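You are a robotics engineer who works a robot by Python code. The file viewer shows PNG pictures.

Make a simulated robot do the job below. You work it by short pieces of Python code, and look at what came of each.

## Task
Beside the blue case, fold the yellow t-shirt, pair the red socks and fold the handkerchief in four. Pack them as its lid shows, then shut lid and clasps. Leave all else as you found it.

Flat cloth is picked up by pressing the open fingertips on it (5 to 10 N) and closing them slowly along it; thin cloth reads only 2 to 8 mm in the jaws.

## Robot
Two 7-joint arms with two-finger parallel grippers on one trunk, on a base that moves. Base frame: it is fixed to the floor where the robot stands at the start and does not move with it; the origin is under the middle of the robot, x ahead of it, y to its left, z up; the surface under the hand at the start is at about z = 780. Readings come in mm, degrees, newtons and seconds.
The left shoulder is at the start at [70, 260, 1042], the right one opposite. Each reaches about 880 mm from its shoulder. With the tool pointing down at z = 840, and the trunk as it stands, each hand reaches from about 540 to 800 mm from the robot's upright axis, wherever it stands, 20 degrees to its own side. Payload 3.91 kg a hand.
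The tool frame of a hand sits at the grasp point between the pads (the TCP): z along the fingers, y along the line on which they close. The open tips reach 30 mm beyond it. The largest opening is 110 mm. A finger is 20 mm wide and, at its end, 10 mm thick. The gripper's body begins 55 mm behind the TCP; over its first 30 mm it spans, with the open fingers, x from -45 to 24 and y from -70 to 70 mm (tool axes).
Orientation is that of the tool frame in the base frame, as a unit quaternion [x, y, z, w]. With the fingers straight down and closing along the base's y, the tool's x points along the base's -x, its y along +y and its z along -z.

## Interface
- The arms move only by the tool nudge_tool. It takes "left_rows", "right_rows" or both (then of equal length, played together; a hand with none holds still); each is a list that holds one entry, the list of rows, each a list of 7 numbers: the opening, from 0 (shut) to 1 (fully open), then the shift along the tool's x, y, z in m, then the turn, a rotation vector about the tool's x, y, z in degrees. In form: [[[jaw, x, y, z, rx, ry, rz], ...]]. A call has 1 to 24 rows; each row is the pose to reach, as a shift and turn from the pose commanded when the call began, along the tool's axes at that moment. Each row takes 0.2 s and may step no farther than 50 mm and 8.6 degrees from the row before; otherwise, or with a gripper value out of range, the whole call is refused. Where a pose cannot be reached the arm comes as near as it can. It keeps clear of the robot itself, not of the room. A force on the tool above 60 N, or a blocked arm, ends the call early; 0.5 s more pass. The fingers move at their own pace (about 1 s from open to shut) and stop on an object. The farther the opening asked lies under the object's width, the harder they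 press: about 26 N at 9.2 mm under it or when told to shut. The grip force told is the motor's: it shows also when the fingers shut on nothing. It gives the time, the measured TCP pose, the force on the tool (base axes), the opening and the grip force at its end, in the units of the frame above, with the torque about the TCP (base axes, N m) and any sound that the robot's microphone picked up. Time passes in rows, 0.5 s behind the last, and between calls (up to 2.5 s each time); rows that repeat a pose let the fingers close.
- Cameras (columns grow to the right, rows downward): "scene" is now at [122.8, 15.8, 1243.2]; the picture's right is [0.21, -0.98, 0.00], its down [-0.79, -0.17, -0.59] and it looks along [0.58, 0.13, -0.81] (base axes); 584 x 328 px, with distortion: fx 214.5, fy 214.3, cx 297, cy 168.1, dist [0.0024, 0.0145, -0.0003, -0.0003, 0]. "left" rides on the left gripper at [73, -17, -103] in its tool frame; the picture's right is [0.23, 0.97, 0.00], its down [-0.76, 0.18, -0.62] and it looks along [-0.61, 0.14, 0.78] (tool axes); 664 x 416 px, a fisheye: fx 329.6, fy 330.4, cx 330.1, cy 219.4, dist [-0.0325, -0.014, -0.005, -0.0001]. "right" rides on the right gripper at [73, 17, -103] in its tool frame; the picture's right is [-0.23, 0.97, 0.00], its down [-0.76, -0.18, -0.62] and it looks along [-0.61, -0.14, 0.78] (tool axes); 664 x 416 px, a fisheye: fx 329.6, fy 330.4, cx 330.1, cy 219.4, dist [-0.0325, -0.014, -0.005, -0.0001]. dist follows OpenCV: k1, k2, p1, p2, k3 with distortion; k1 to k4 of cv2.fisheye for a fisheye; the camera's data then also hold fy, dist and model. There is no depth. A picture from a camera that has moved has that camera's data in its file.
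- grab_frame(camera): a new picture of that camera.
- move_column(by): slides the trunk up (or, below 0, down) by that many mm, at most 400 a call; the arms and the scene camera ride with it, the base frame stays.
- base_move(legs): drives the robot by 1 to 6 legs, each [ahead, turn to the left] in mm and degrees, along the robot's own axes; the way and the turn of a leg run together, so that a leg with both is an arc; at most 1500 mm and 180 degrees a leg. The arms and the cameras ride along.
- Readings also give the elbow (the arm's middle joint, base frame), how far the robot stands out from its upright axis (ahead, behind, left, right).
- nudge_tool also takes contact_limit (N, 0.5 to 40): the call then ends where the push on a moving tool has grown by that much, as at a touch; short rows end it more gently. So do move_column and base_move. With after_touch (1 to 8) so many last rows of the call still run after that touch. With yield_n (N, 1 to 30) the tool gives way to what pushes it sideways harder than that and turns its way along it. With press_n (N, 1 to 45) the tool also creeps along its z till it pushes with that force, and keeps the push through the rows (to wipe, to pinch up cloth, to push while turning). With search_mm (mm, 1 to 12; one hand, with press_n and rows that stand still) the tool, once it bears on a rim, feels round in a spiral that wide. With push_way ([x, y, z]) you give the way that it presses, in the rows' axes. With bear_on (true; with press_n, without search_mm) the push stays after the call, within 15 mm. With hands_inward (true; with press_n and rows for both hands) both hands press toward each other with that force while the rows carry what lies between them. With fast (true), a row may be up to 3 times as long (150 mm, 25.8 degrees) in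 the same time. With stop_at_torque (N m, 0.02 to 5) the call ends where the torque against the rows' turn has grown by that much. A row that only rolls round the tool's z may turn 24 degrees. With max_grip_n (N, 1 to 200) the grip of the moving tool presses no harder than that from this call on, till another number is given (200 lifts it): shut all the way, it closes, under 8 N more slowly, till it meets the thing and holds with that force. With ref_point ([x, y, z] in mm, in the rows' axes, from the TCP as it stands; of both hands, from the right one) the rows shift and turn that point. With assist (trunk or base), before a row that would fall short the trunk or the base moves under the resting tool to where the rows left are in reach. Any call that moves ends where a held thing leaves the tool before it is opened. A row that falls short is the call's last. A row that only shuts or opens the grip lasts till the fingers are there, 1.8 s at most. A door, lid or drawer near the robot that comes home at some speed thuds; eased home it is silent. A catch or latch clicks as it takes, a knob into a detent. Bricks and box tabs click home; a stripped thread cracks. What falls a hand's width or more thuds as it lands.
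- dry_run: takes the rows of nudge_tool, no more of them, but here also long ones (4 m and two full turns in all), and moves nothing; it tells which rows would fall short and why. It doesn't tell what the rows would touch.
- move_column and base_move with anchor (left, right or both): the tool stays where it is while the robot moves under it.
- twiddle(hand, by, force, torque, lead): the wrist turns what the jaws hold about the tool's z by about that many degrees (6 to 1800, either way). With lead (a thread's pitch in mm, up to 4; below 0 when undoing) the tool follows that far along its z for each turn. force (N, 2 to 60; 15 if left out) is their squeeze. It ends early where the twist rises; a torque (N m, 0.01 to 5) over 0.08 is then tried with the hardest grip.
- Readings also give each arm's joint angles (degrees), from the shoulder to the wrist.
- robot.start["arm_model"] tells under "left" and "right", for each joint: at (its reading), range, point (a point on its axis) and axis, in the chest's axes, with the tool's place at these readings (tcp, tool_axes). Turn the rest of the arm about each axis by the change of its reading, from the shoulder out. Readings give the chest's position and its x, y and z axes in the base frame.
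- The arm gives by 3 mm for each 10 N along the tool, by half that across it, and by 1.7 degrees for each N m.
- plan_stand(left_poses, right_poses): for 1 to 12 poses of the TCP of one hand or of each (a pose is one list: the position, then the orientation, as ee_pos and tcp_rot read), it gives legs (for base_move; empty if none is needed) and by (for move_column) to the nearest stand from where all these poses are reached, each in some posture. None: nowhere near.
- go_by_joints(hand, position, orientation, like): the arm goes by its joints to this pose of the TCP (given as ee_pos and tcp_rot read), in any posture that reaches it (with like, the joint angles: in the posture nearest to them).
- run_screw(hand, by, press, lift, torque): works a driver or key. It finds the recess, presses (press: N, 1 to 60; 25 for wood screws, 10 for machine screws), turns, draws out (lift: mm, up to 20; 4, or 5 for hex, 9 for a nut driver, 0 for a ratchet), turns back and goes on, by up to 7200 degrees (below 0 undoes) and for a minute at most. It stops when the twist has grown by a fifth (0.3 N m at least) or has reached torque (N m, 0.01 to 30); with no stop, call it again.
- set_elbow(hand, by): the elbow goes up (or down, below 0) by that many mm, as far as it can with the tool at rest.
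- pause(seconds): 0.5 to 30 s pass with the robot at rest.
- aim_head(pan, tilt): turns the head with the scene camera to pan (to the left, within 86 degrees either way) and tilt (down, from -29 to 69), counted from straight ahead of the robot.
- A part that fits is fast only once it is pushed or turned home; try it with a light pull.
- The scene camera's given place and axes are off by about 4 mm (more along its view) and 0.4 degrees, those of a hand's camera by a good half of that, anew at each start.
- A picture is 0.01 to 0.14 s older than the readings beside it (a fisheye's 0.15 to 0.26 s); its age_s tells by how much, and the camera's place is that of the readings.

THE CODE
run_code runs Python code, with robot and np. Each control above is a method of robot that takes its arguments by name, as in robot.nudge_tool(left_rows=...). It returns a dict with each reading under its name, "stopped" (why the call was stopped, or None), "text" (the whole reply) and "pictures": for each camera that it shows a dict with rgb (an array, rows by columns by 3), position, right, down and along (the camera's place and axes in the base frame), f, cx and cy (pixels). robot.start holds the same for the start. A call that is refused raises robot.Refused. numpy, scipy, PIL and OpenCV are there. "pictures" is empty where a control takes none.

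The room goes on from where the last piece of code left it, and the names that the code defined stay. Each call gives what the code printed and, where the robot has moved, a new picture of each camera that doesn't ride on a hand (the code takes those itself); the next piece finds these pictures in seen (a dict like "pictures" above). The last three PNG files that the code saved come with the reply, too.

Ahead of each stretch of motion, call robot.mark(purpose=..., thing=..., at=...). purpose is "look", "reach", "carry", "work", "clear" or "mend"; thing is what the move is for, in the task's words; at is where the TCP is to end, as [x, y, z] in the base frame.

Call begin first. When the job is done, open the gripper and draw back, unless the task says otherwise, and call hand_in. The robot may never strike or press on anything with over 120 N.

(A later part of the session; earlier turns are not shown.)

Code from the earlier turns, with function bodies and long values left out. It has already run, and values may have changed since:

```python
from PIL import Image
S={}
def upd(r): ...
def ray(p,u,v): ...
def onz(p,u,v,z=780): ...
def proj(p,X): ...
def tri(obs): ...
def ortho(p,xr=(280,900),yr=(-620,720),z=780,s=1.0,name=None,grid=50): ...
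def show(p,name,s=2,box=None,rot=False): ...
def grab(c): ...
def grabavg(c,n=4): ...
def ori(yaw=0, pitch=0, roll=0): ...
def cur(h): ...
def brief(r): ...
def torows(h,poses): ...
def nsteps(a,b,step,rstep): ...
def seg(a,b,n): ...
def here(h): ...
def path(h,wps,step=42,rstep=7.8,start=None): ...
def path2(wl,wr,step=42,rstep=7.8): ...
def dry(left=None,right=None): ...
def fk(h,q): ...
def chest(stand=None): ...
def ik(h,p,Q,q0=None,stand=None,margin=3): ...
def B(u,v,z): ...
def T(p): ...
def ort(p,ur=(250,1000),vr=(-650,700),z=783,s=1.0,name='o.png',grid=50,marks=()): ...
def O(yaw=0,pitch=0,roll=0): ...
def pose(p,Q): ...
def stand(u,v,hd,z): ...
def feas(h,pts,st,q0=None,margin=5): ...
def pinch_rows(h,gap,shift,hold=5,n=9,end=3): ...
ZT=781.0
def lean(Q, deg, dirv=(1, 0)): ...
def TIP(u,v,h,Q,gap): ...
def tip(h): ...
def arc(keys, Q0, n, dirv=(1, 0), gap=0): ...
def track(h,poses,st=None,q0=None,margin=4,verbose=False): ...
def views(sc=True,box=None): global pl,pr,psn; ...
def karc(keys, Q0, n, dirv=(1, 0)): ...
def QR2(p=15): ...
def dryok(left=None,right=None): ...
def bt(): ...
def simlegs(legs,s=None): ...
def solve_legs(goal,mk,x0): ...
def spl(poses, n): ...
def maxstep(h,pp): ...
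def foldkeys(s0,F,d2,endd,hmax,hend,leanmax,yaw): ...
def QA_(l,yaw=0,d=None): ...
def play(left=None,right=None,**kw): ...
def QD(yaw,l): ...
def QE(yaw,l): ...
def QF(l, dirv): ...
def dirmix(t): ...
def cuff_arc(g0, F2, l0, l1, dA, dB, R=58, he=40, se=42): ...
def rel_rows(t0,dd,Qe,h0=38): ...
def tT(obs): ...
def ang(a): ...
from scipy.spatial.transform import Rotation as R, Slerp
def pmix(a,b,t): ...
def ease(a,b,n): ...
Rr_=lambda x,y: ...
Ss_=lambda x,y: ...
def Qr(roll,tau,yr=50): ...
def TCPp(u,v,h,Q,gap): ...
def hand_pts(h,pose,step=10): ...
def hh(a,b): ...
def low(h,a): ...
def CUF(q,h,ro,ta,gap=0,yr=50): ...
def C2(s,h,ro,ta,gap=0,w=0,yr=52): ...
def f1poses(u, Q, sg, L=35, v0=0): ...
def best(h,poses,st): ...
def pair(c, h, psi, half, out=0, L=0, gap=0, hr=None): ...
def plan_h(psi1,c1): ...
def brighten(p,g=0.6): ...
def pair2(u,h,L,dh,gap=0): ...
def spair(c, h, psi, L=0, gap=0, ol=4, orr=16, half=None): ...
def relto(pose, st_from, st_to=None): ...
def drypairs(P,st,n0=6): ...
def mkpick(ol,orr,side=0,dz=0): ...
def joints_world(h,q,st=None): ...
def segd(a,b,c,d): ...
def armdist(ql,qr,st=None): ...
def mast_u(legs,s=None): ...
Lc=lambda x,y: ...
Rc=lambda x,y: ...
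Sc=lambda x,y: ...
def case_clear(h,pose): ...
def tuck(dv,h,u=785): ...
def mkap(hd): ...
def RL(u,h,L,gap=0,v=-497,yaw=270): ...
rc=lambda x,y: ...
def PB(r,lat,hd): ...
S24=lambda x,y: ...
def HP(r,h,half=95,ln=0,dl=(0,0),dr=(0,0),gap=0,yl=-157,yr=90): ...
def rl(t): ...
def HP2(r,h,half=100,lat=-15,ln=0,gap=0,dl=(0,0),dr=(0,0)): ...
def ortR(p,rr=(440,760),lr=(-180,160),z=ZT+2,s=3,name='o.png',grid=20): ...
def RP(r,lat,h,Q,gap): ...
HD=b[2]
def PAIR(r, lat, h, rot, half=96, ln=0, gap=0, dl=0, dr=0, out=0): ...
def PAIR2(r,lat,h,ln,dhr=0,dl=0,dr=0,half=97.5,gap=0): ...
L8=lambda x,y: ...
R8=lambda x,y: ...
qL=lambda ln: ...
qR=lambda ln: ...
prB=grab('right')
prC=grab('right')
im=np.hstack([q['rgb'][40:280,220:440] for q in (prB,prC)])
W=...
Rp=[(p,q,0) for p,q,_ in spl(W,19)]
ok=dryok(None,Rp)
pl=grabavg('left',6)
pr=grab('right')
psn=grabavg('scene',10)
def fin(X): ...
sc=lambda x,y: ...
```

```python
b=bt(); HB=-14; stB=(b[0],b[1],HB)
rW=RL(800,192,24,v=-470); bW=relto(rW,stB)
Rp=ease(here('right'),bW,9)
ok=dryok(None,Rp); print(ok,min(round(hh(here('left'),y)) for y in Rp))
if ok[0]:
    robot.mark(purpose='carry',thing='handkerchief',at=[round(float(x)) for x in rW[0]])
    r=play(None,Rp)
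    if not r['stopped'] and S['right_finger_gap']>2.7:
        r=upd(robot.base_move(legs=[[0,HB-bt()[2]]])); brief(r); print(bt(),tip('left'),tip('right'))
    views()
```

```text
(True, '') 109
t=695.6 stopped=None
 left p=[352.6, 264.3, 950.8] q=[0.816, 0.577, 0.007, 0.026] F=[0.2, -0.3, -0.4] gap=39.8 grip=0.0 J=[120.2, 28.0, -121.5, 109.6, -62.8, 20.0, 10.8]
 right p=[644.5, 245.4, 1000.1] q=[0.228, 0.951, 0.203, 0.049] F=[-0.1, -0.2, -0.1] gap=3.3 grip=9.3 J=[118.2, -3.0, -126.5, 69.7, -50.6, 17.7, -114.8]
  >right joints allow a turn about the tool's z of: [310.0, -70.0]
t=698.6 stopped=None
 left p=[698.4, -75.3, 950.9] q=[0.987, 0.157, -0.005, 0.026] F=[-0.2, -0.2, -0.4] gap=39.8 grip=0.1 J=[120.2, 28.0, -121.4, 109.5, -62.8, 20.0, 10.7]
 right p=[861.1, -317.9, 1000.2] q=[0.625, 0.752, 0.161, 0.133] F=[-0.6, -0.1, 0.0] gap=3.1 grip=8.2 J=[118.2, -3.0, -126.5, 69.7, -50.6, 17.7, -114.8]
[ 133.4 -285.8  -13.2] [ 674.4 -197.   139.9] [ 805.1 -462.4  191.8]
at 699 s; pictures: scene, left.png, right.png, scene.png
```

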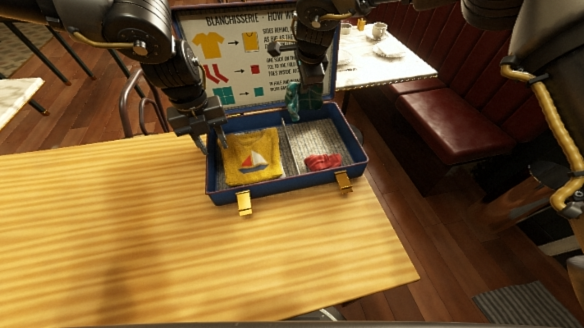

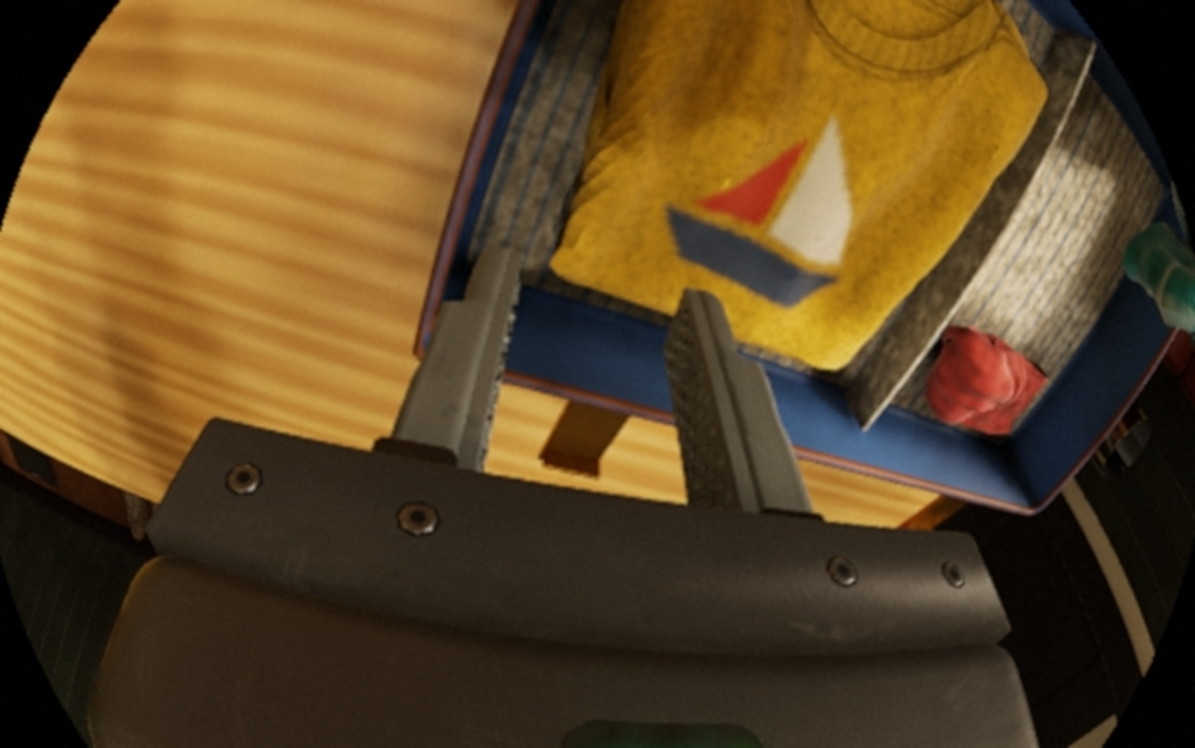

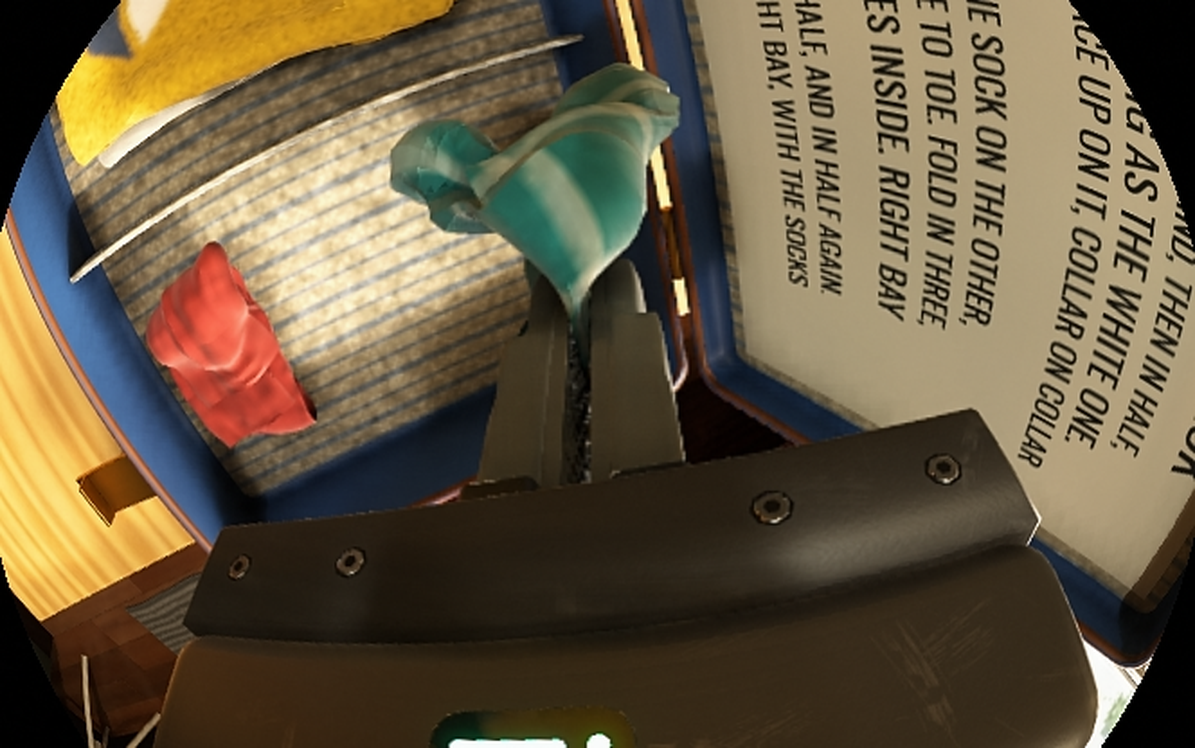

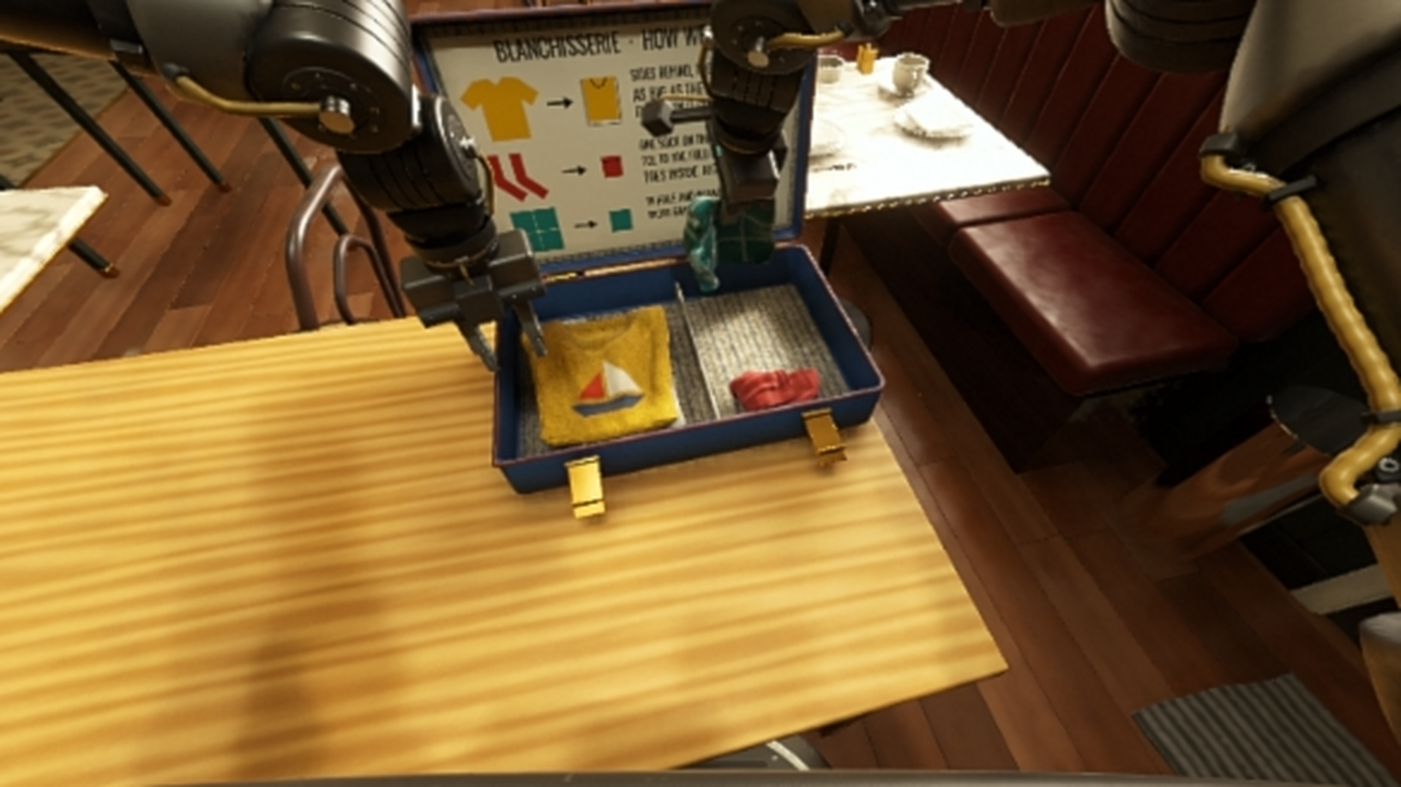

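```python
W1=[here('right'),RL(826,150,36,v=-466),RL(833,100,42,v=-469)]
W2=[W1[-1],RL(812,80,42,v=-481),RL(786,58,38,v=-493),RL(765,38,33,v=-502),RL(750,24,30,v=-507)]
Rp=[(p,q,0) for p,q,_ in spl(W1,7)+spl(W2,13)]
print([case_clear('right',x) for x in Rp[::2]],min(round(hh(here('left'),y)) for y in Rp))
ok=dryok(None,Rp); print(ok)
if ok[0]:
    robot.mark(purpose='carry',thing='handkerchief',at=[round(float(x)) for x in Rp[-1][0]])
    r=play(None,Rp); print(tip('right')); views(box=(260,95,380,185))
```

```text
[(121, 198, 91), (95, 177, 74), (71, 158, 61), (49, 137, 50), (55, 120, 59), (63, 103, 69), (55, 87, 93), (48, 74, 111), (44, 63, 123), (40, 54, 126)] 118
(True, '')
t=703.2 stopped=None
 left p=[698.3, -75.4, 950.9] q=[0.987, 0.157, -0.005, 0.026] F=[-0.2, -0.2, -0.4] gap=39.8 grip=0.1 J=[120.2, 28.0, -121.4, 109.5, -62.8, 20.0, 10.7]
 right p=[811.6, -371.4, 831.2] q=[0.621, 0.74, 0.199, 0.166] F=[-0.4, -0.1, 0.0] gap=3.1 grip=8.1 J=[101.4, 9.4, -125.0, 90.7, -45.2, -17.0, -112.9]
  >right joints allow a turn about the tool's z of: [310.0, -70.0]
[ 749.8 -506.6   24.2]
at 703 s; pictures: scene, left.png, right.png, scene.png
```

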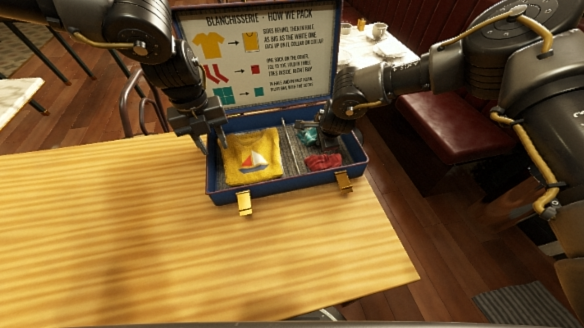

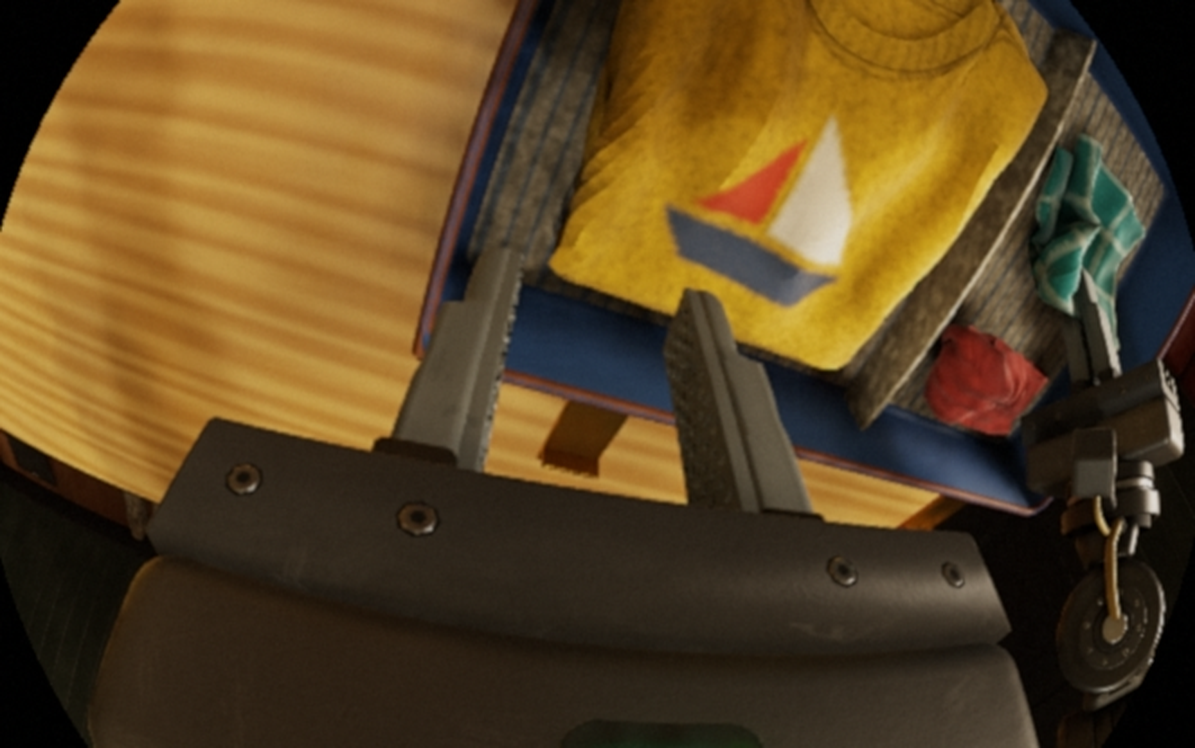

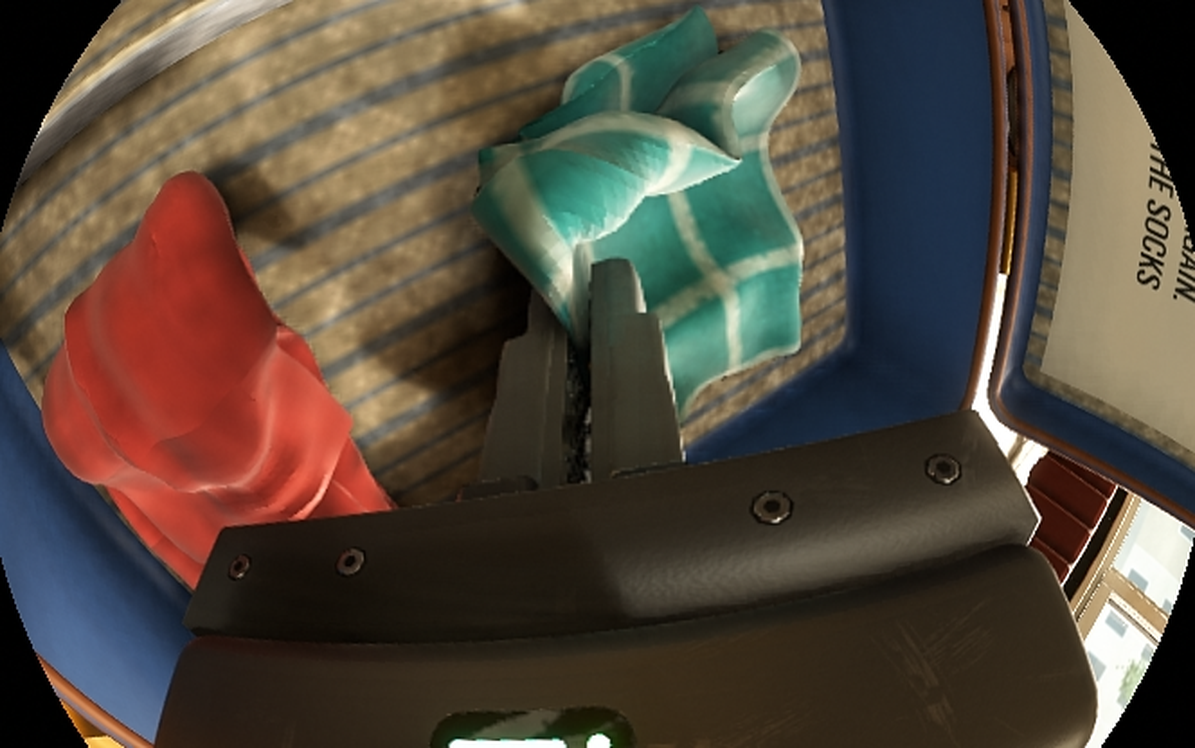

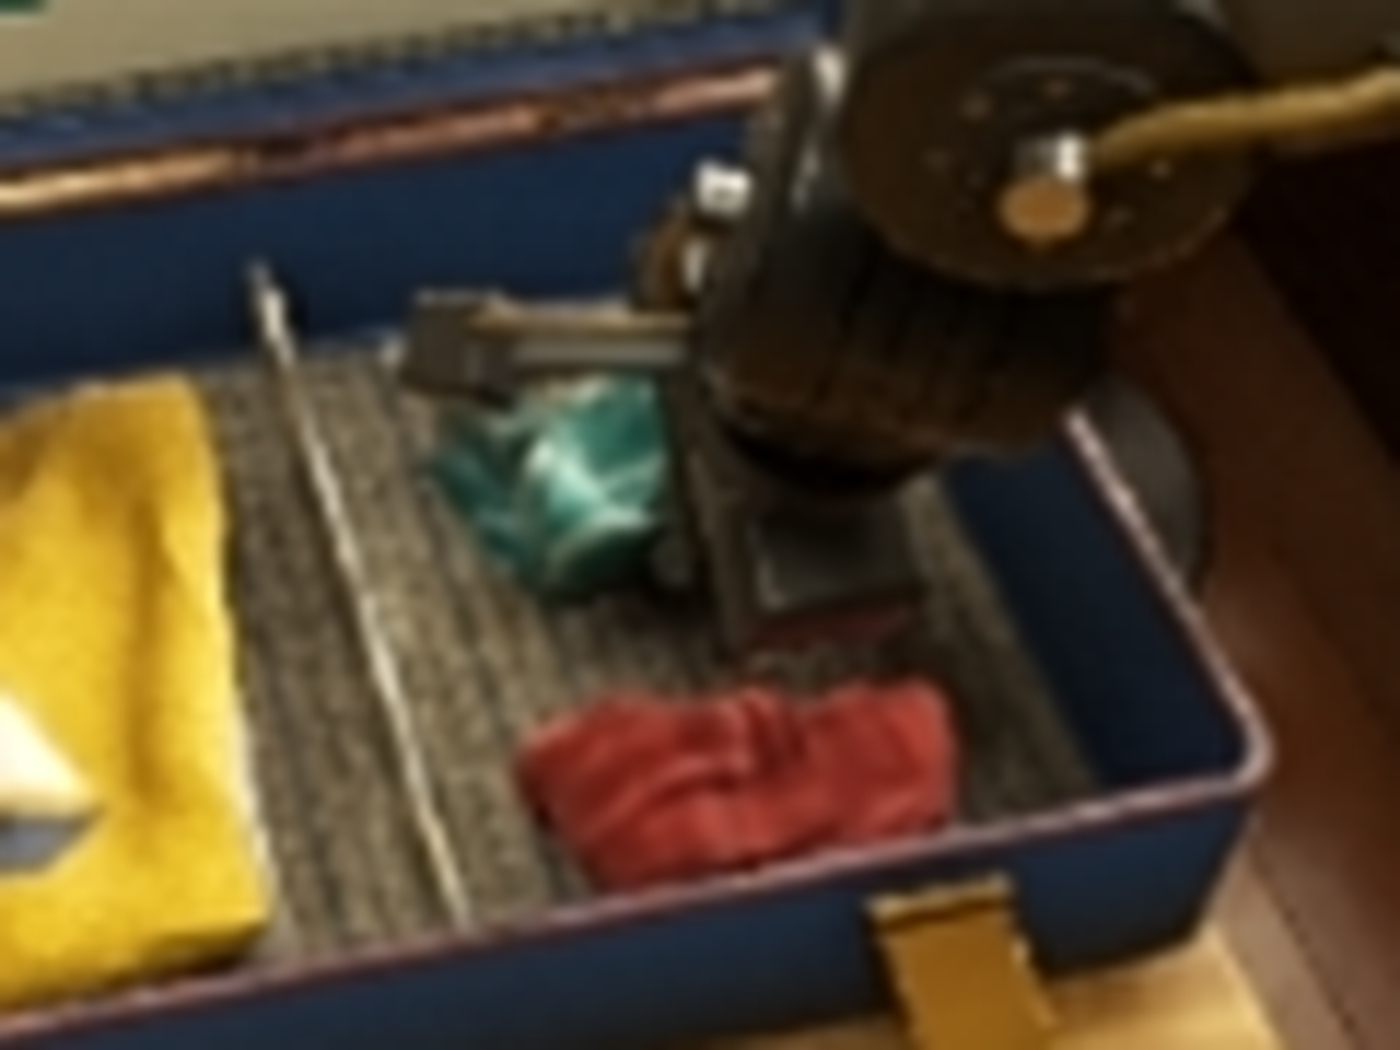

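```python
Rp=[RL(750,22,30,10,v=-507),RL(747,20,28,15,v=-507),RL(742,19,25,19,v=-507),RL(735,19,21,23,v=-507),RL(728,20,17,26,v=-507),RL(721,22,13,26,v=-507),RL(716,27,9,26,v=-507),RL(714,38,6,26,v=-507),RL(716,55,4,26,v=-507),RL(724,75,4,20,v=-507),RL(738,92,6,14,v=-507),RL(752,102,8,14,v=-507)]
print([case_clear('right',x)[0] for x in Rp])
ok=dryok(None,Rp); print(ok)
if ok[0]:
    robot.mark(purpose='clear',thing='handkerchief',at=[round(float(x)) for x in Rp[-1][0]])
    r=play(None,Rp); print(tip('right')); views(box=(260,95,380,185))
```

```text
[38, 38, 38, 39, 39, 40, 44, 53, 67, 74, 75, 77]
(True, '')
t=706.1 stopped=None
 left p=[698.2, -75.8, 951.0] q=[0.987, 0.157, -0.005, 0.026] F=[-0.1, -0.2, -0.3] gap=39.8 grip=0.1 J=[120.2, 28.0, -121.4, 109.5, -62.8, 20.0, 10.7]
 right p=[825.1, -369.7, 913.0] q=[0.641, 0.765, 0.053, 0.044] F=[-0.3, -0.2, 0.0] gap=13.5 grip=0.0 J=[108.7, 0.4, -124.5, 66.6, -59.9, 23.9, -123.9]
  >right joints allow a turn about the tool's z of: [310.0, -60.0]
[ 752.5 -507.3  102.3]
at 706 s; pictures: scene, left.png, right.png, scene.png
```

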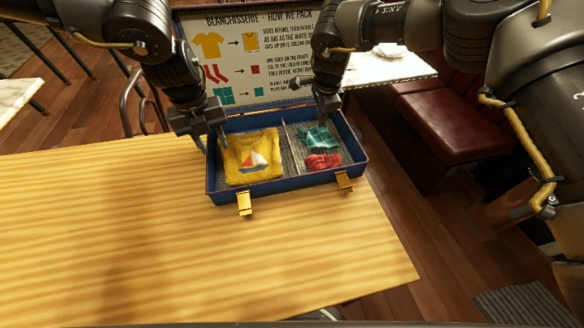

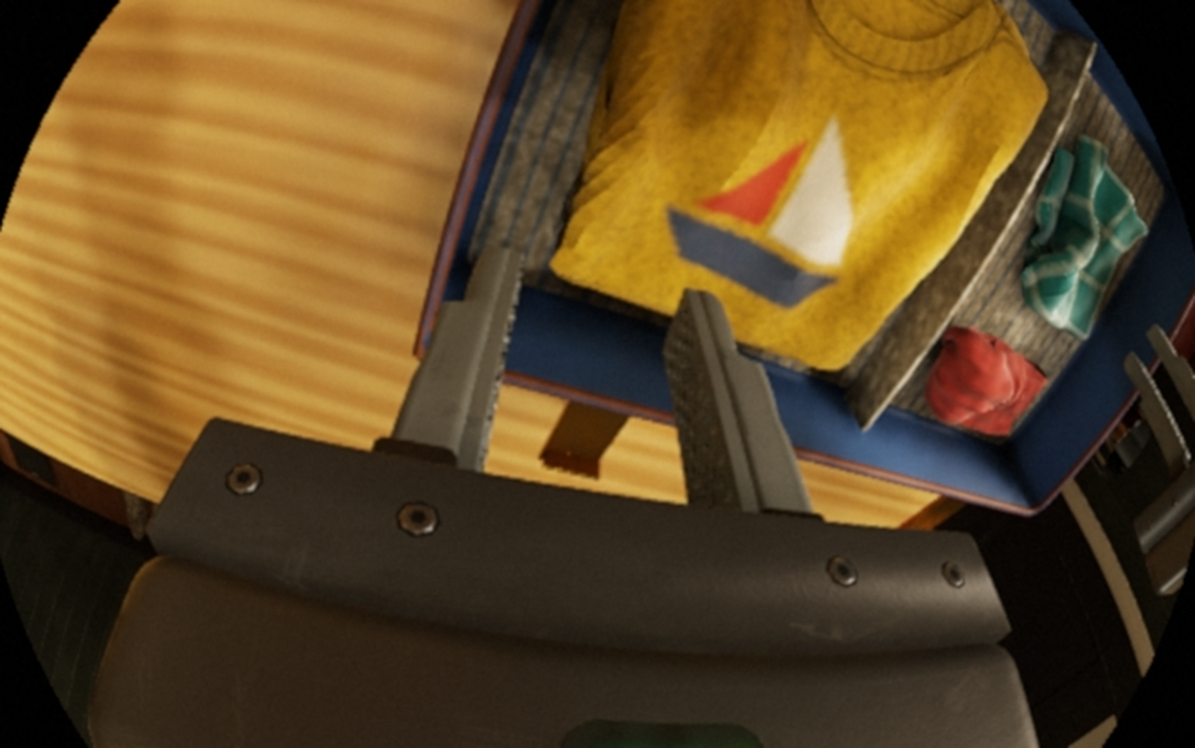

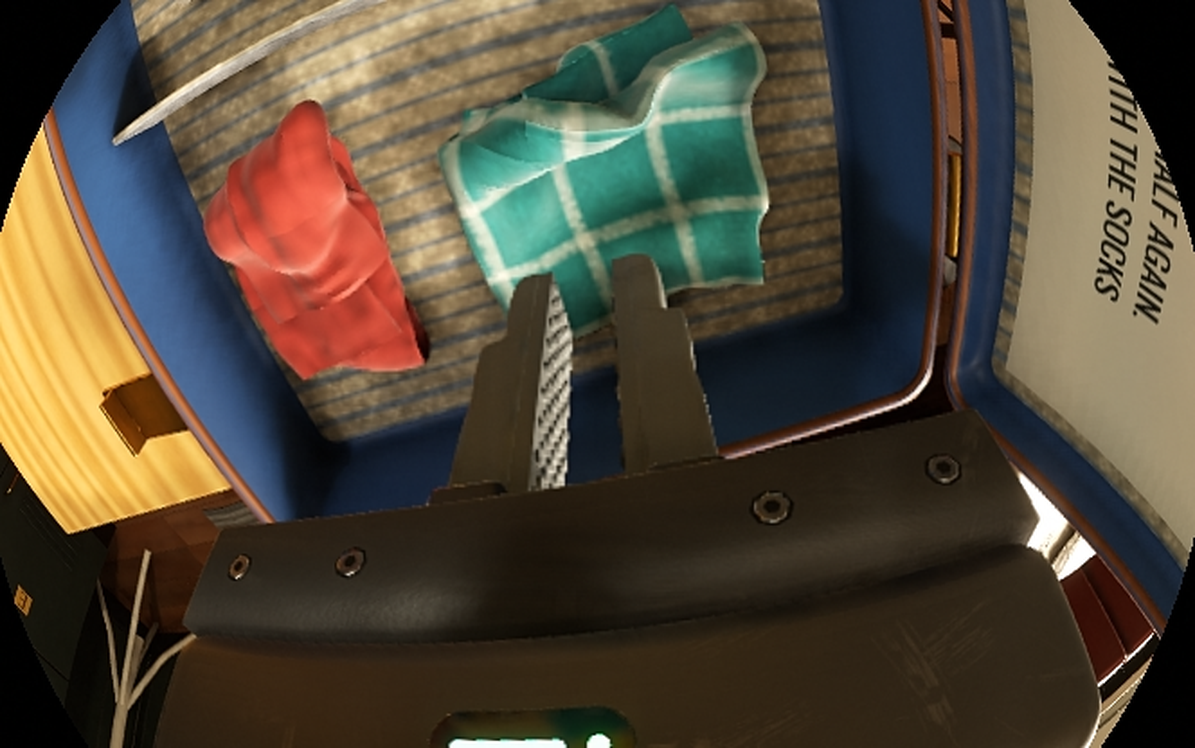

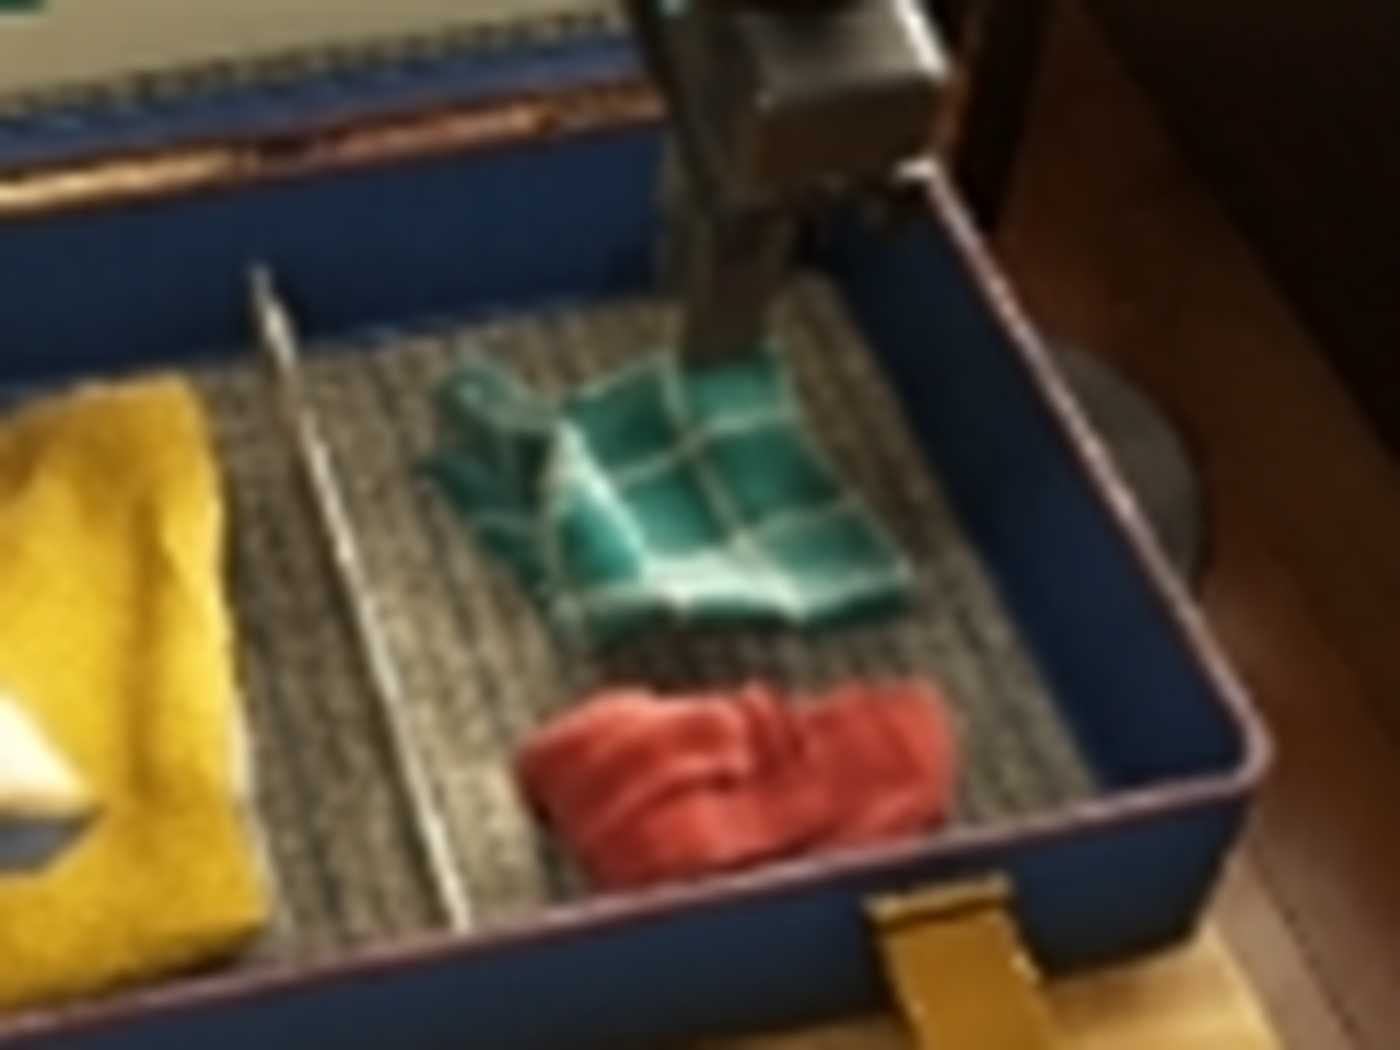

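```python
pr=grabavg('right',4); pl=grabavg('left',8); psn=grabavg('scene',10)
ort(pr,(680,890),(-600,-400),ZT+10,5,'o.png',20)
show(brighten(pl,0.7),'left.png',7,box=(550,60,660,200))
show(pr,'right.png',5,box=(230,0,440,200))
sc=lambda x,y:(psn,260+x/11.667-.5,95+y/11.667-.5)
for nm,o in [('peak',[R8(645,122),sc(568,425),L8(1092,235)]),('farL',[R8(750,27),sc(470,350),L8(1085,140)]),('farR',[R8(763,283),sc(770,345),L8(1147,230)]),('nearL',[R8(443,148),sc(575,635)]),('lowL',[R8(672,4),sc(425,470),L8(1060,150)]),('cross',[R8(680,212),sc(690,445)])]:
    print(nm,*tT(o))
```

```text
peak [ 783.6 -476.1   46.7] [array([-0.6, -1.8]), array([-0.1,  1.3]), array([3.7, 0.5])]
farL [ 832.9 -453.4   30.4] [array([1.9, 2. ]), array([-1.5,  3. ]), array([7.7, 2.2])]
farR [ 824.5 -554.9   31.7] [array([ 2. , -2.8]), array([0.3, 0.4]), array([0.6, 1.3])]
nearL [ 717.7 -465.5   35.3] [array([-1.2, -6.3]), array([ 1.2, -0.3])]
lowL [ 809.8 -439.2   16.8] [array([ 1.4, -1. ]), array([0. , 0.4]), array([0.7, 0.7])]
cross [ 793.5 -519.2   27. ] [array([-0.2, -0.7]), array([ 0.1, -0.1])]
at 706 s; pictures: o.png, left.png, right.png
```

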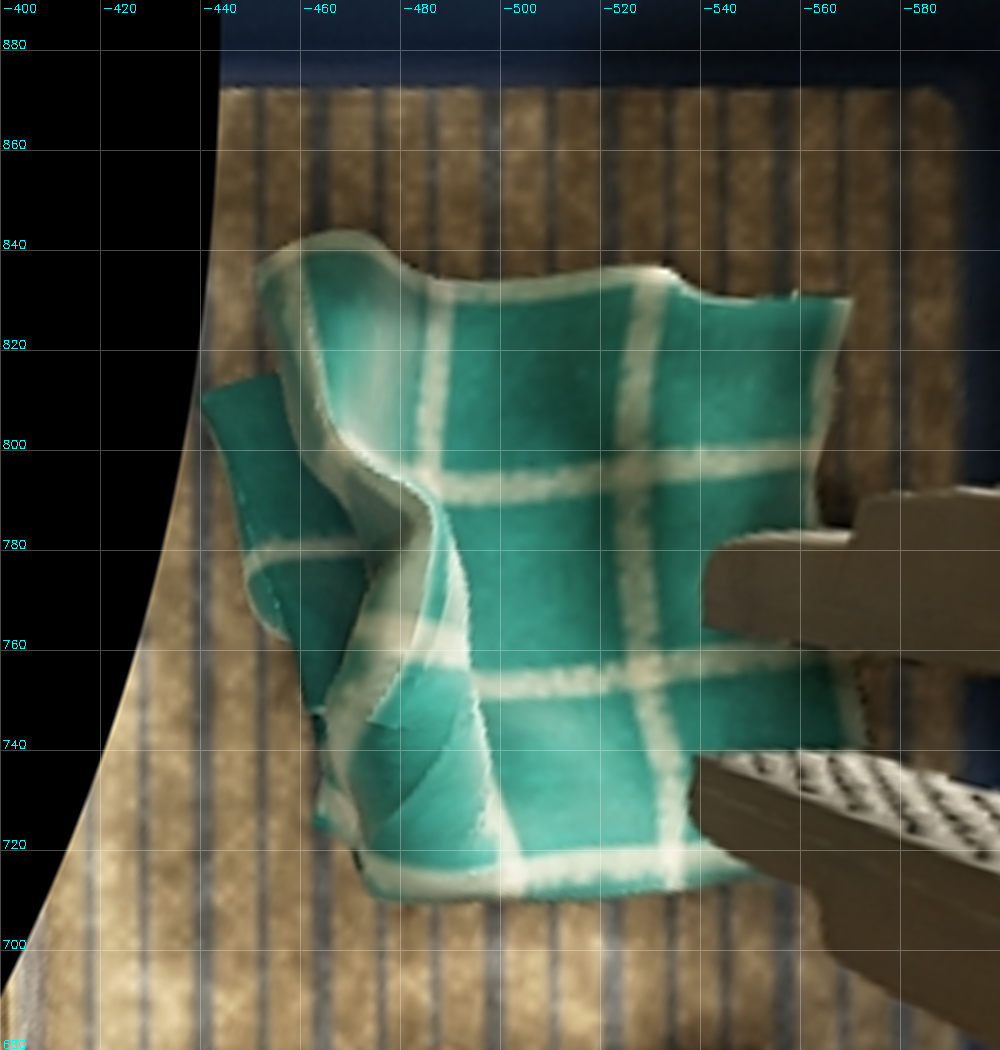

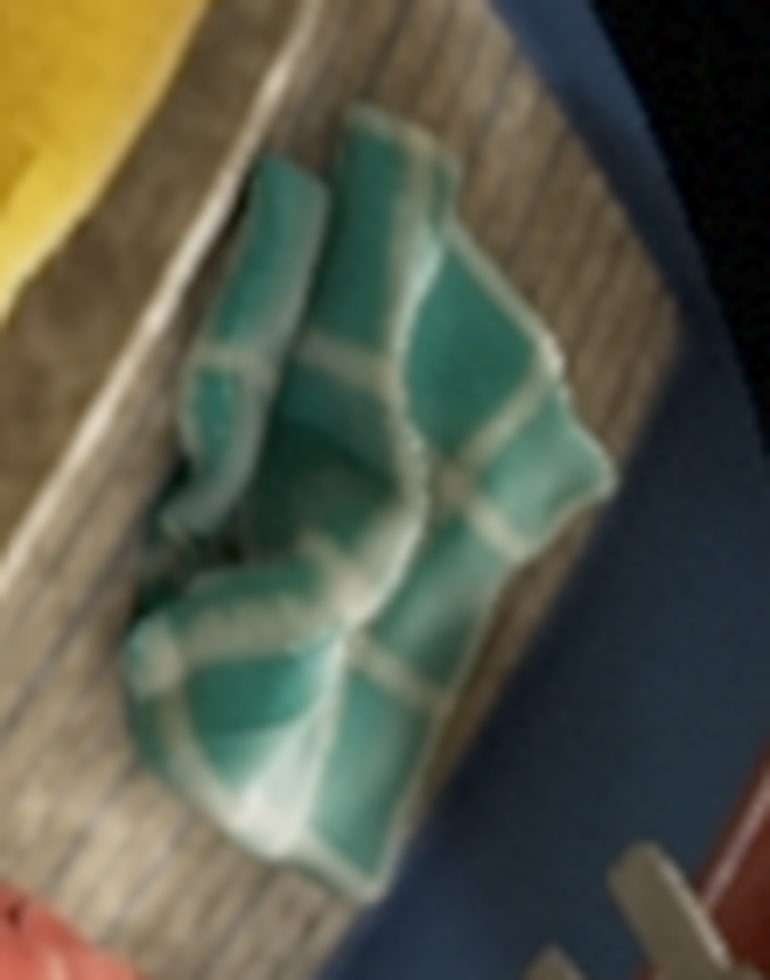

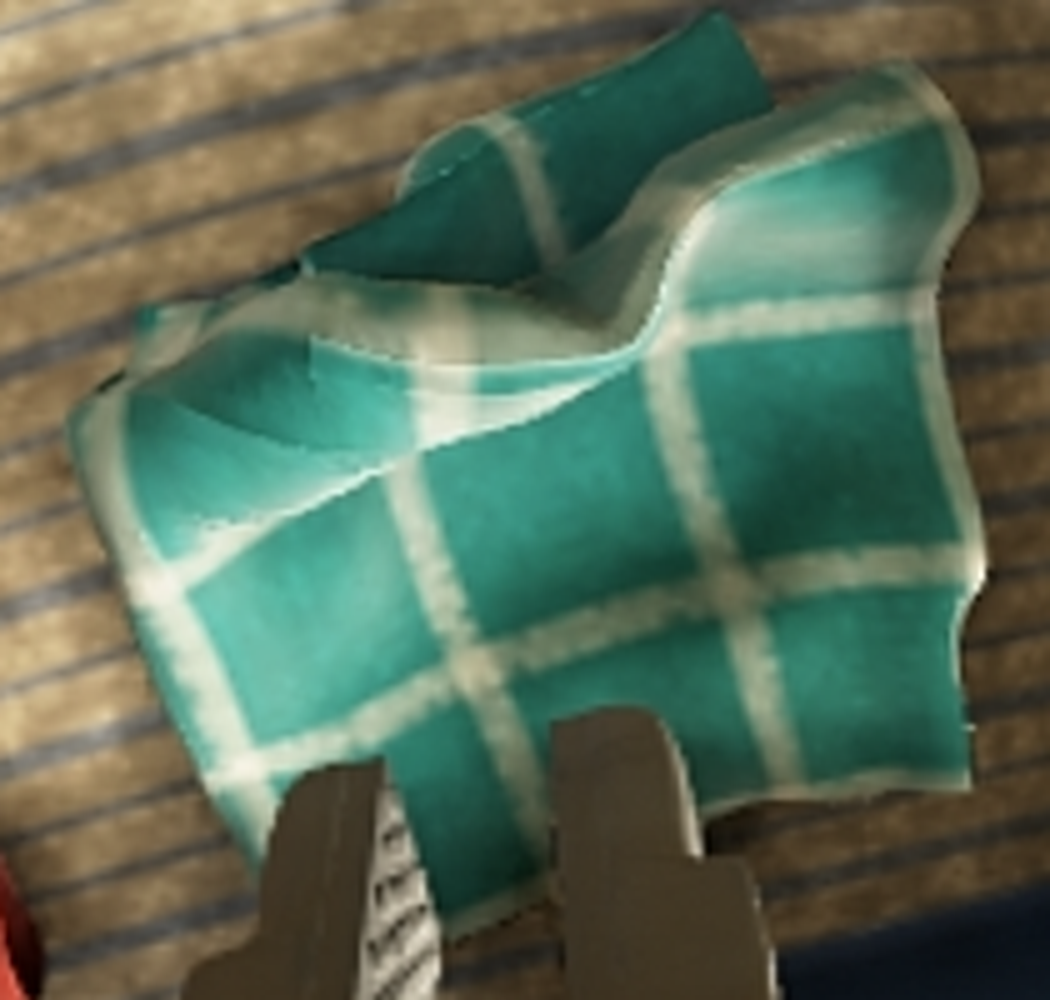

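```python
Rp=spl([here('right'),RL(759,-0+62,2,38,v=-506),RL(761,34,0,38,v=-500)],5)
Rp+=[RL(761,h,0,38,v=v) for v,h in ((-495,29),(-489,25),(-483,22),(-477,19),(-471,16),(-467,13))]
print([case_clear('right',x)[0] for x in Rp],min(round(hh(here('left'),y)) for y in Rp))
ok=dryok(None,Rp); print(ok)
if ok[0]:
    robot.mark(purpose='work',thing='handkerchief',at=[round(float(x)) for x in Rp[-1][0]])
    r=play(None,Rp,quiet=True); show(grab('right'),'o.png',1.6)
    p,Q=cur('right')
    r=play(None,[(p,Q,38/110)]*6,press_n=5); print(tip('right'))
    Rp=[RL(761,h,l,38,v=v) for v,h,l in ((-467,12,0),(-467,24,0),(-470,42,1),(-477,62,3),(-488,82,5),(-500,100,7))]
    robot.mark(purpose='clear',thing='handkerchief',at=[round(float(x)) for x in Rp[-1][0]])
    r=play(None,Rp,quiet=True); pr=grabavg('right',3); psn=grabavg('scene',8); pl=grabavg('left',6)
    show(pr,'right.png',1.8); show(psn,'scene.png',11.667,box=(260,95,380,185))
```

```text
[74, 74, 72, 65, 60, 60, 58, 57, 55, 54, 53] 139
(True, '')
t=709.9 stopped=None
 left p=[698.0, -75.5, 951.1] q=[0.987, 0.157, -0.005, 0.026] F=[-0.2, -0.2, -0.3] gap=39.8 grip=0.1 J=[120.2, 28.0, -121.4, 109.5, -62.8, 20.0, 10.7]
 right p=[830.1, -328.3, 818.7] q=[0.642, 0.767, 0.001, 0.001] F=[0.5, -0.5, 3.4] gap=37.5 grip=0.0 J=[94.4, -14.5, -133.8, 37.7, -62.1, 36.8, -133.4]
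  >right joints allow a turn about the tool's z of: [320.0, -50.0]
[ 760.6 -467.5    7.7]
at 712 s; pictures: scene, o.png, right.png, scene.png
```

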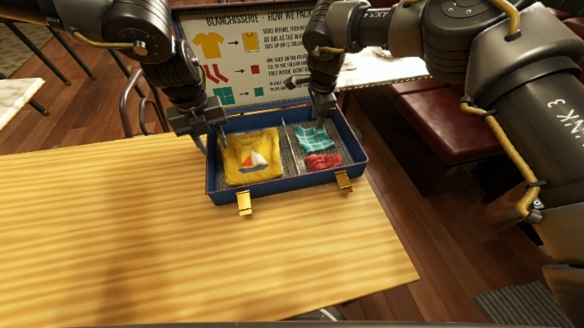

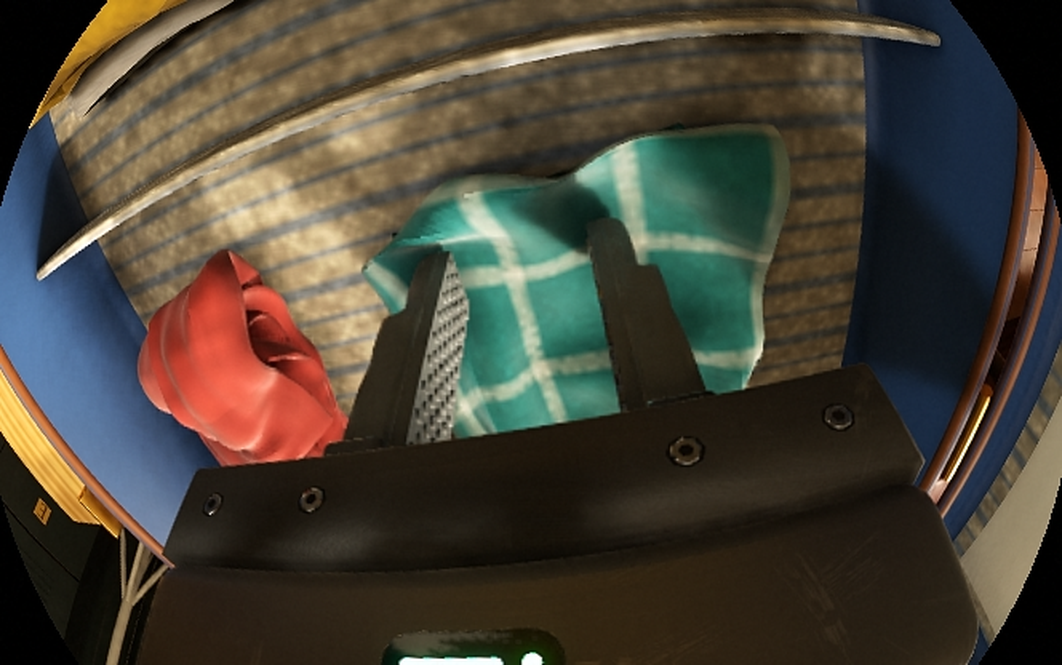

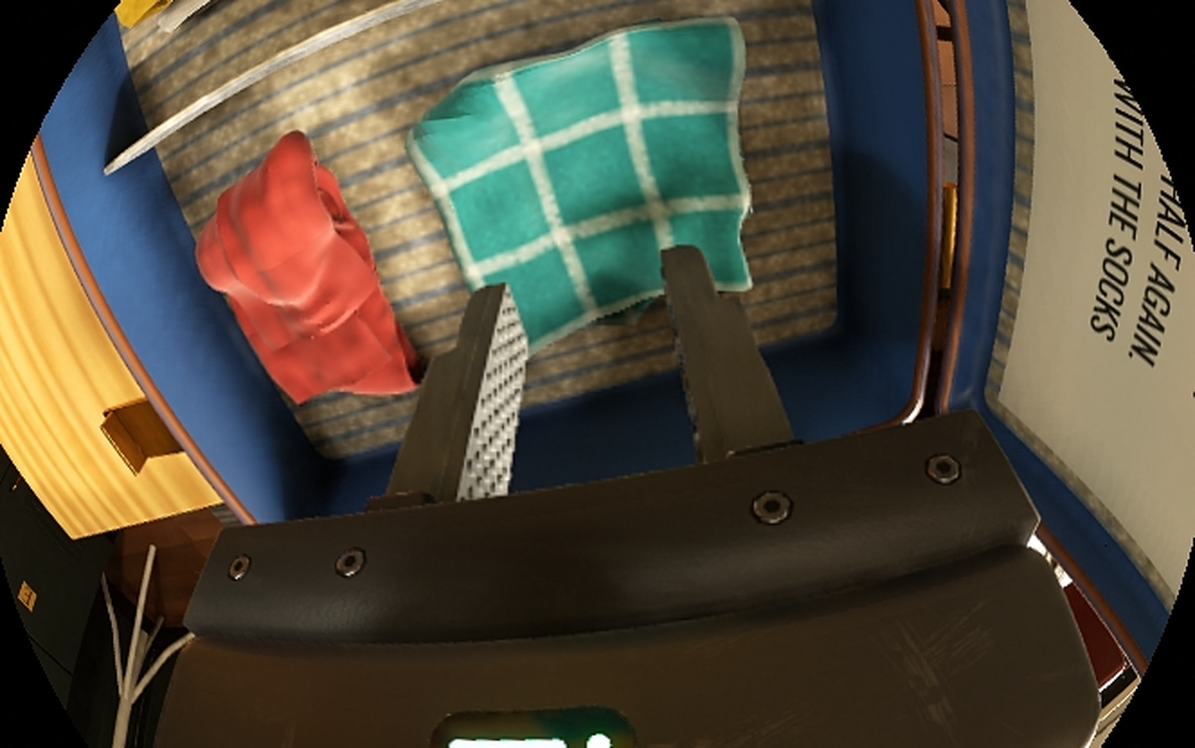

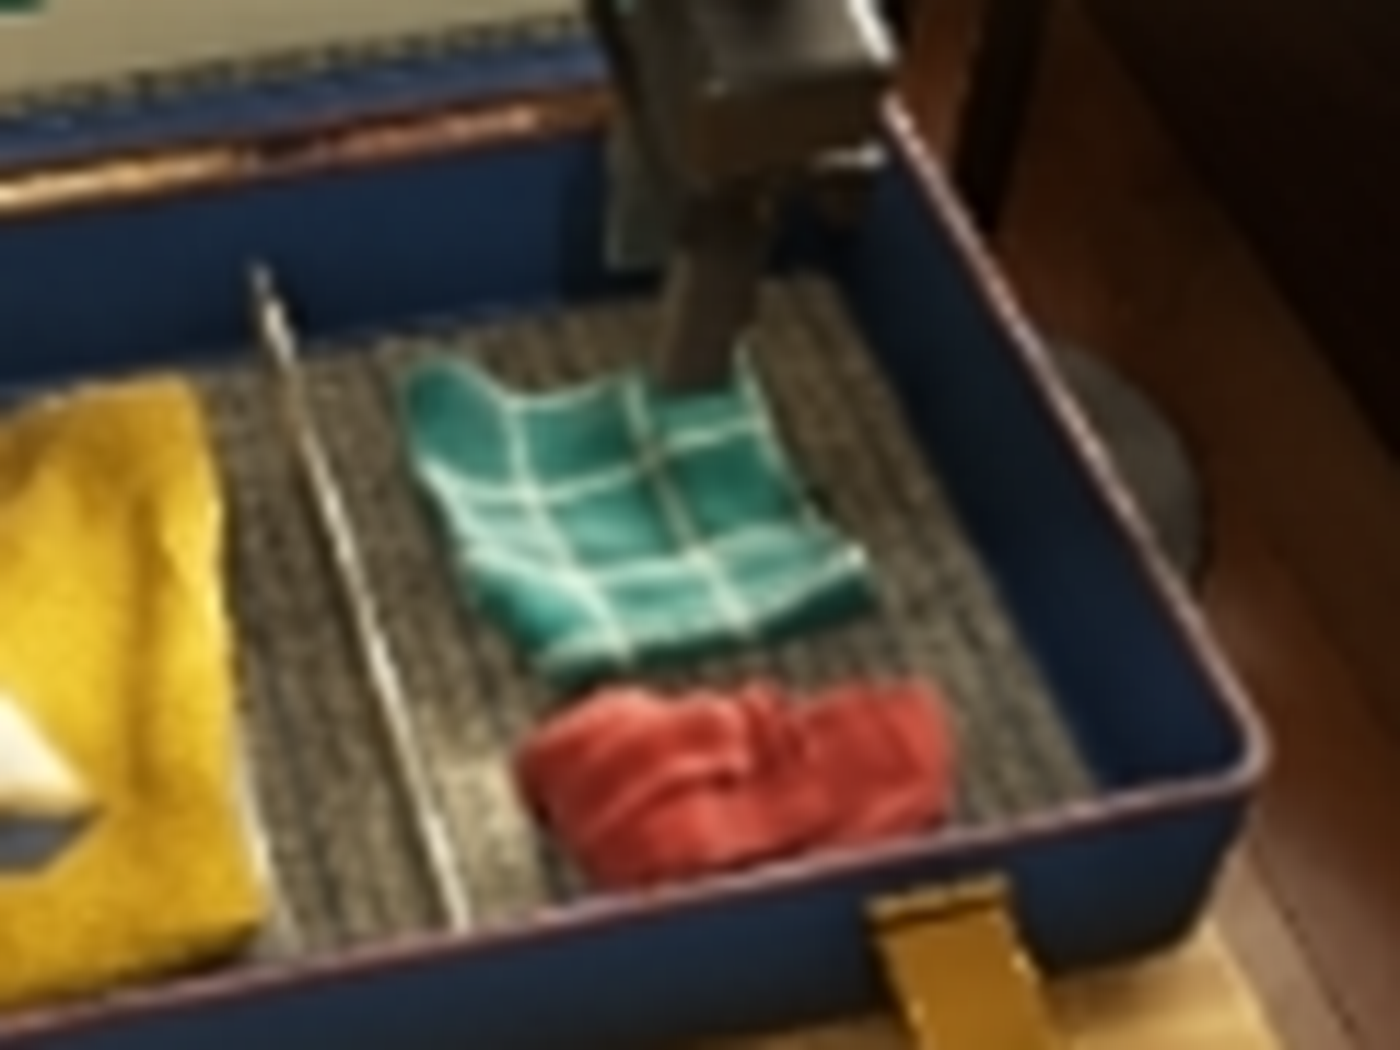

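```python
ort(pr,(590,890),(-600,-400),ZT+20,4,'o.png',20)
show(brighten(pl,0.7),'left.png',6,box=(500,60,660,250))
psn=grabavg('scene',12); ort(psn,(560,910),(-620,-130),ZT+35,2.6,'scene.png',50)
sc=lambda x,y:(psn,260+x/11.667-.5,95+y/11.667-.5)
for nm,o in [('farL',[R8(733,18),sc(425,362)]),('farR',[R8(750,290),sc(745,345)]),('nearL',[R8(412,140),sc(545,665)]),('nearR',[R8(528,352),sc(862,553)]),('cross',[R8(655,210),sc(655,455)]),('cross2',[R8(532,148),sc(572,578)])]:
    print(nm,*tT(o))
```

```text
farL [ 825.  -441.    48.6] [array([-0.1,  2.9]), array([-0.5, -0. ])]
farR [ 819.6 -543.6   40. ] [array([-0.2, -0.5]), array([ 0.1, -0.1])]
nearL [ 714.5 -454.3   28. ] [array([-0.6, -3.2]), array([ 0.6, -0.1])]
nearR [ 729.4 -550.1   34.9] [array([0.4, 1.1]), array([-0.2,  0.1])]
cross [ 790.4 -507.    28.1] [array([-0.2, -0.6]), array([ 0.1, -0.1])]
cross2 [ 753.  -472.5   20.6] [array([-0.5, -2.7]), array([ 0.5, -0.1])]
at 712 s; pictures: o.png, left.png, scene.png
```

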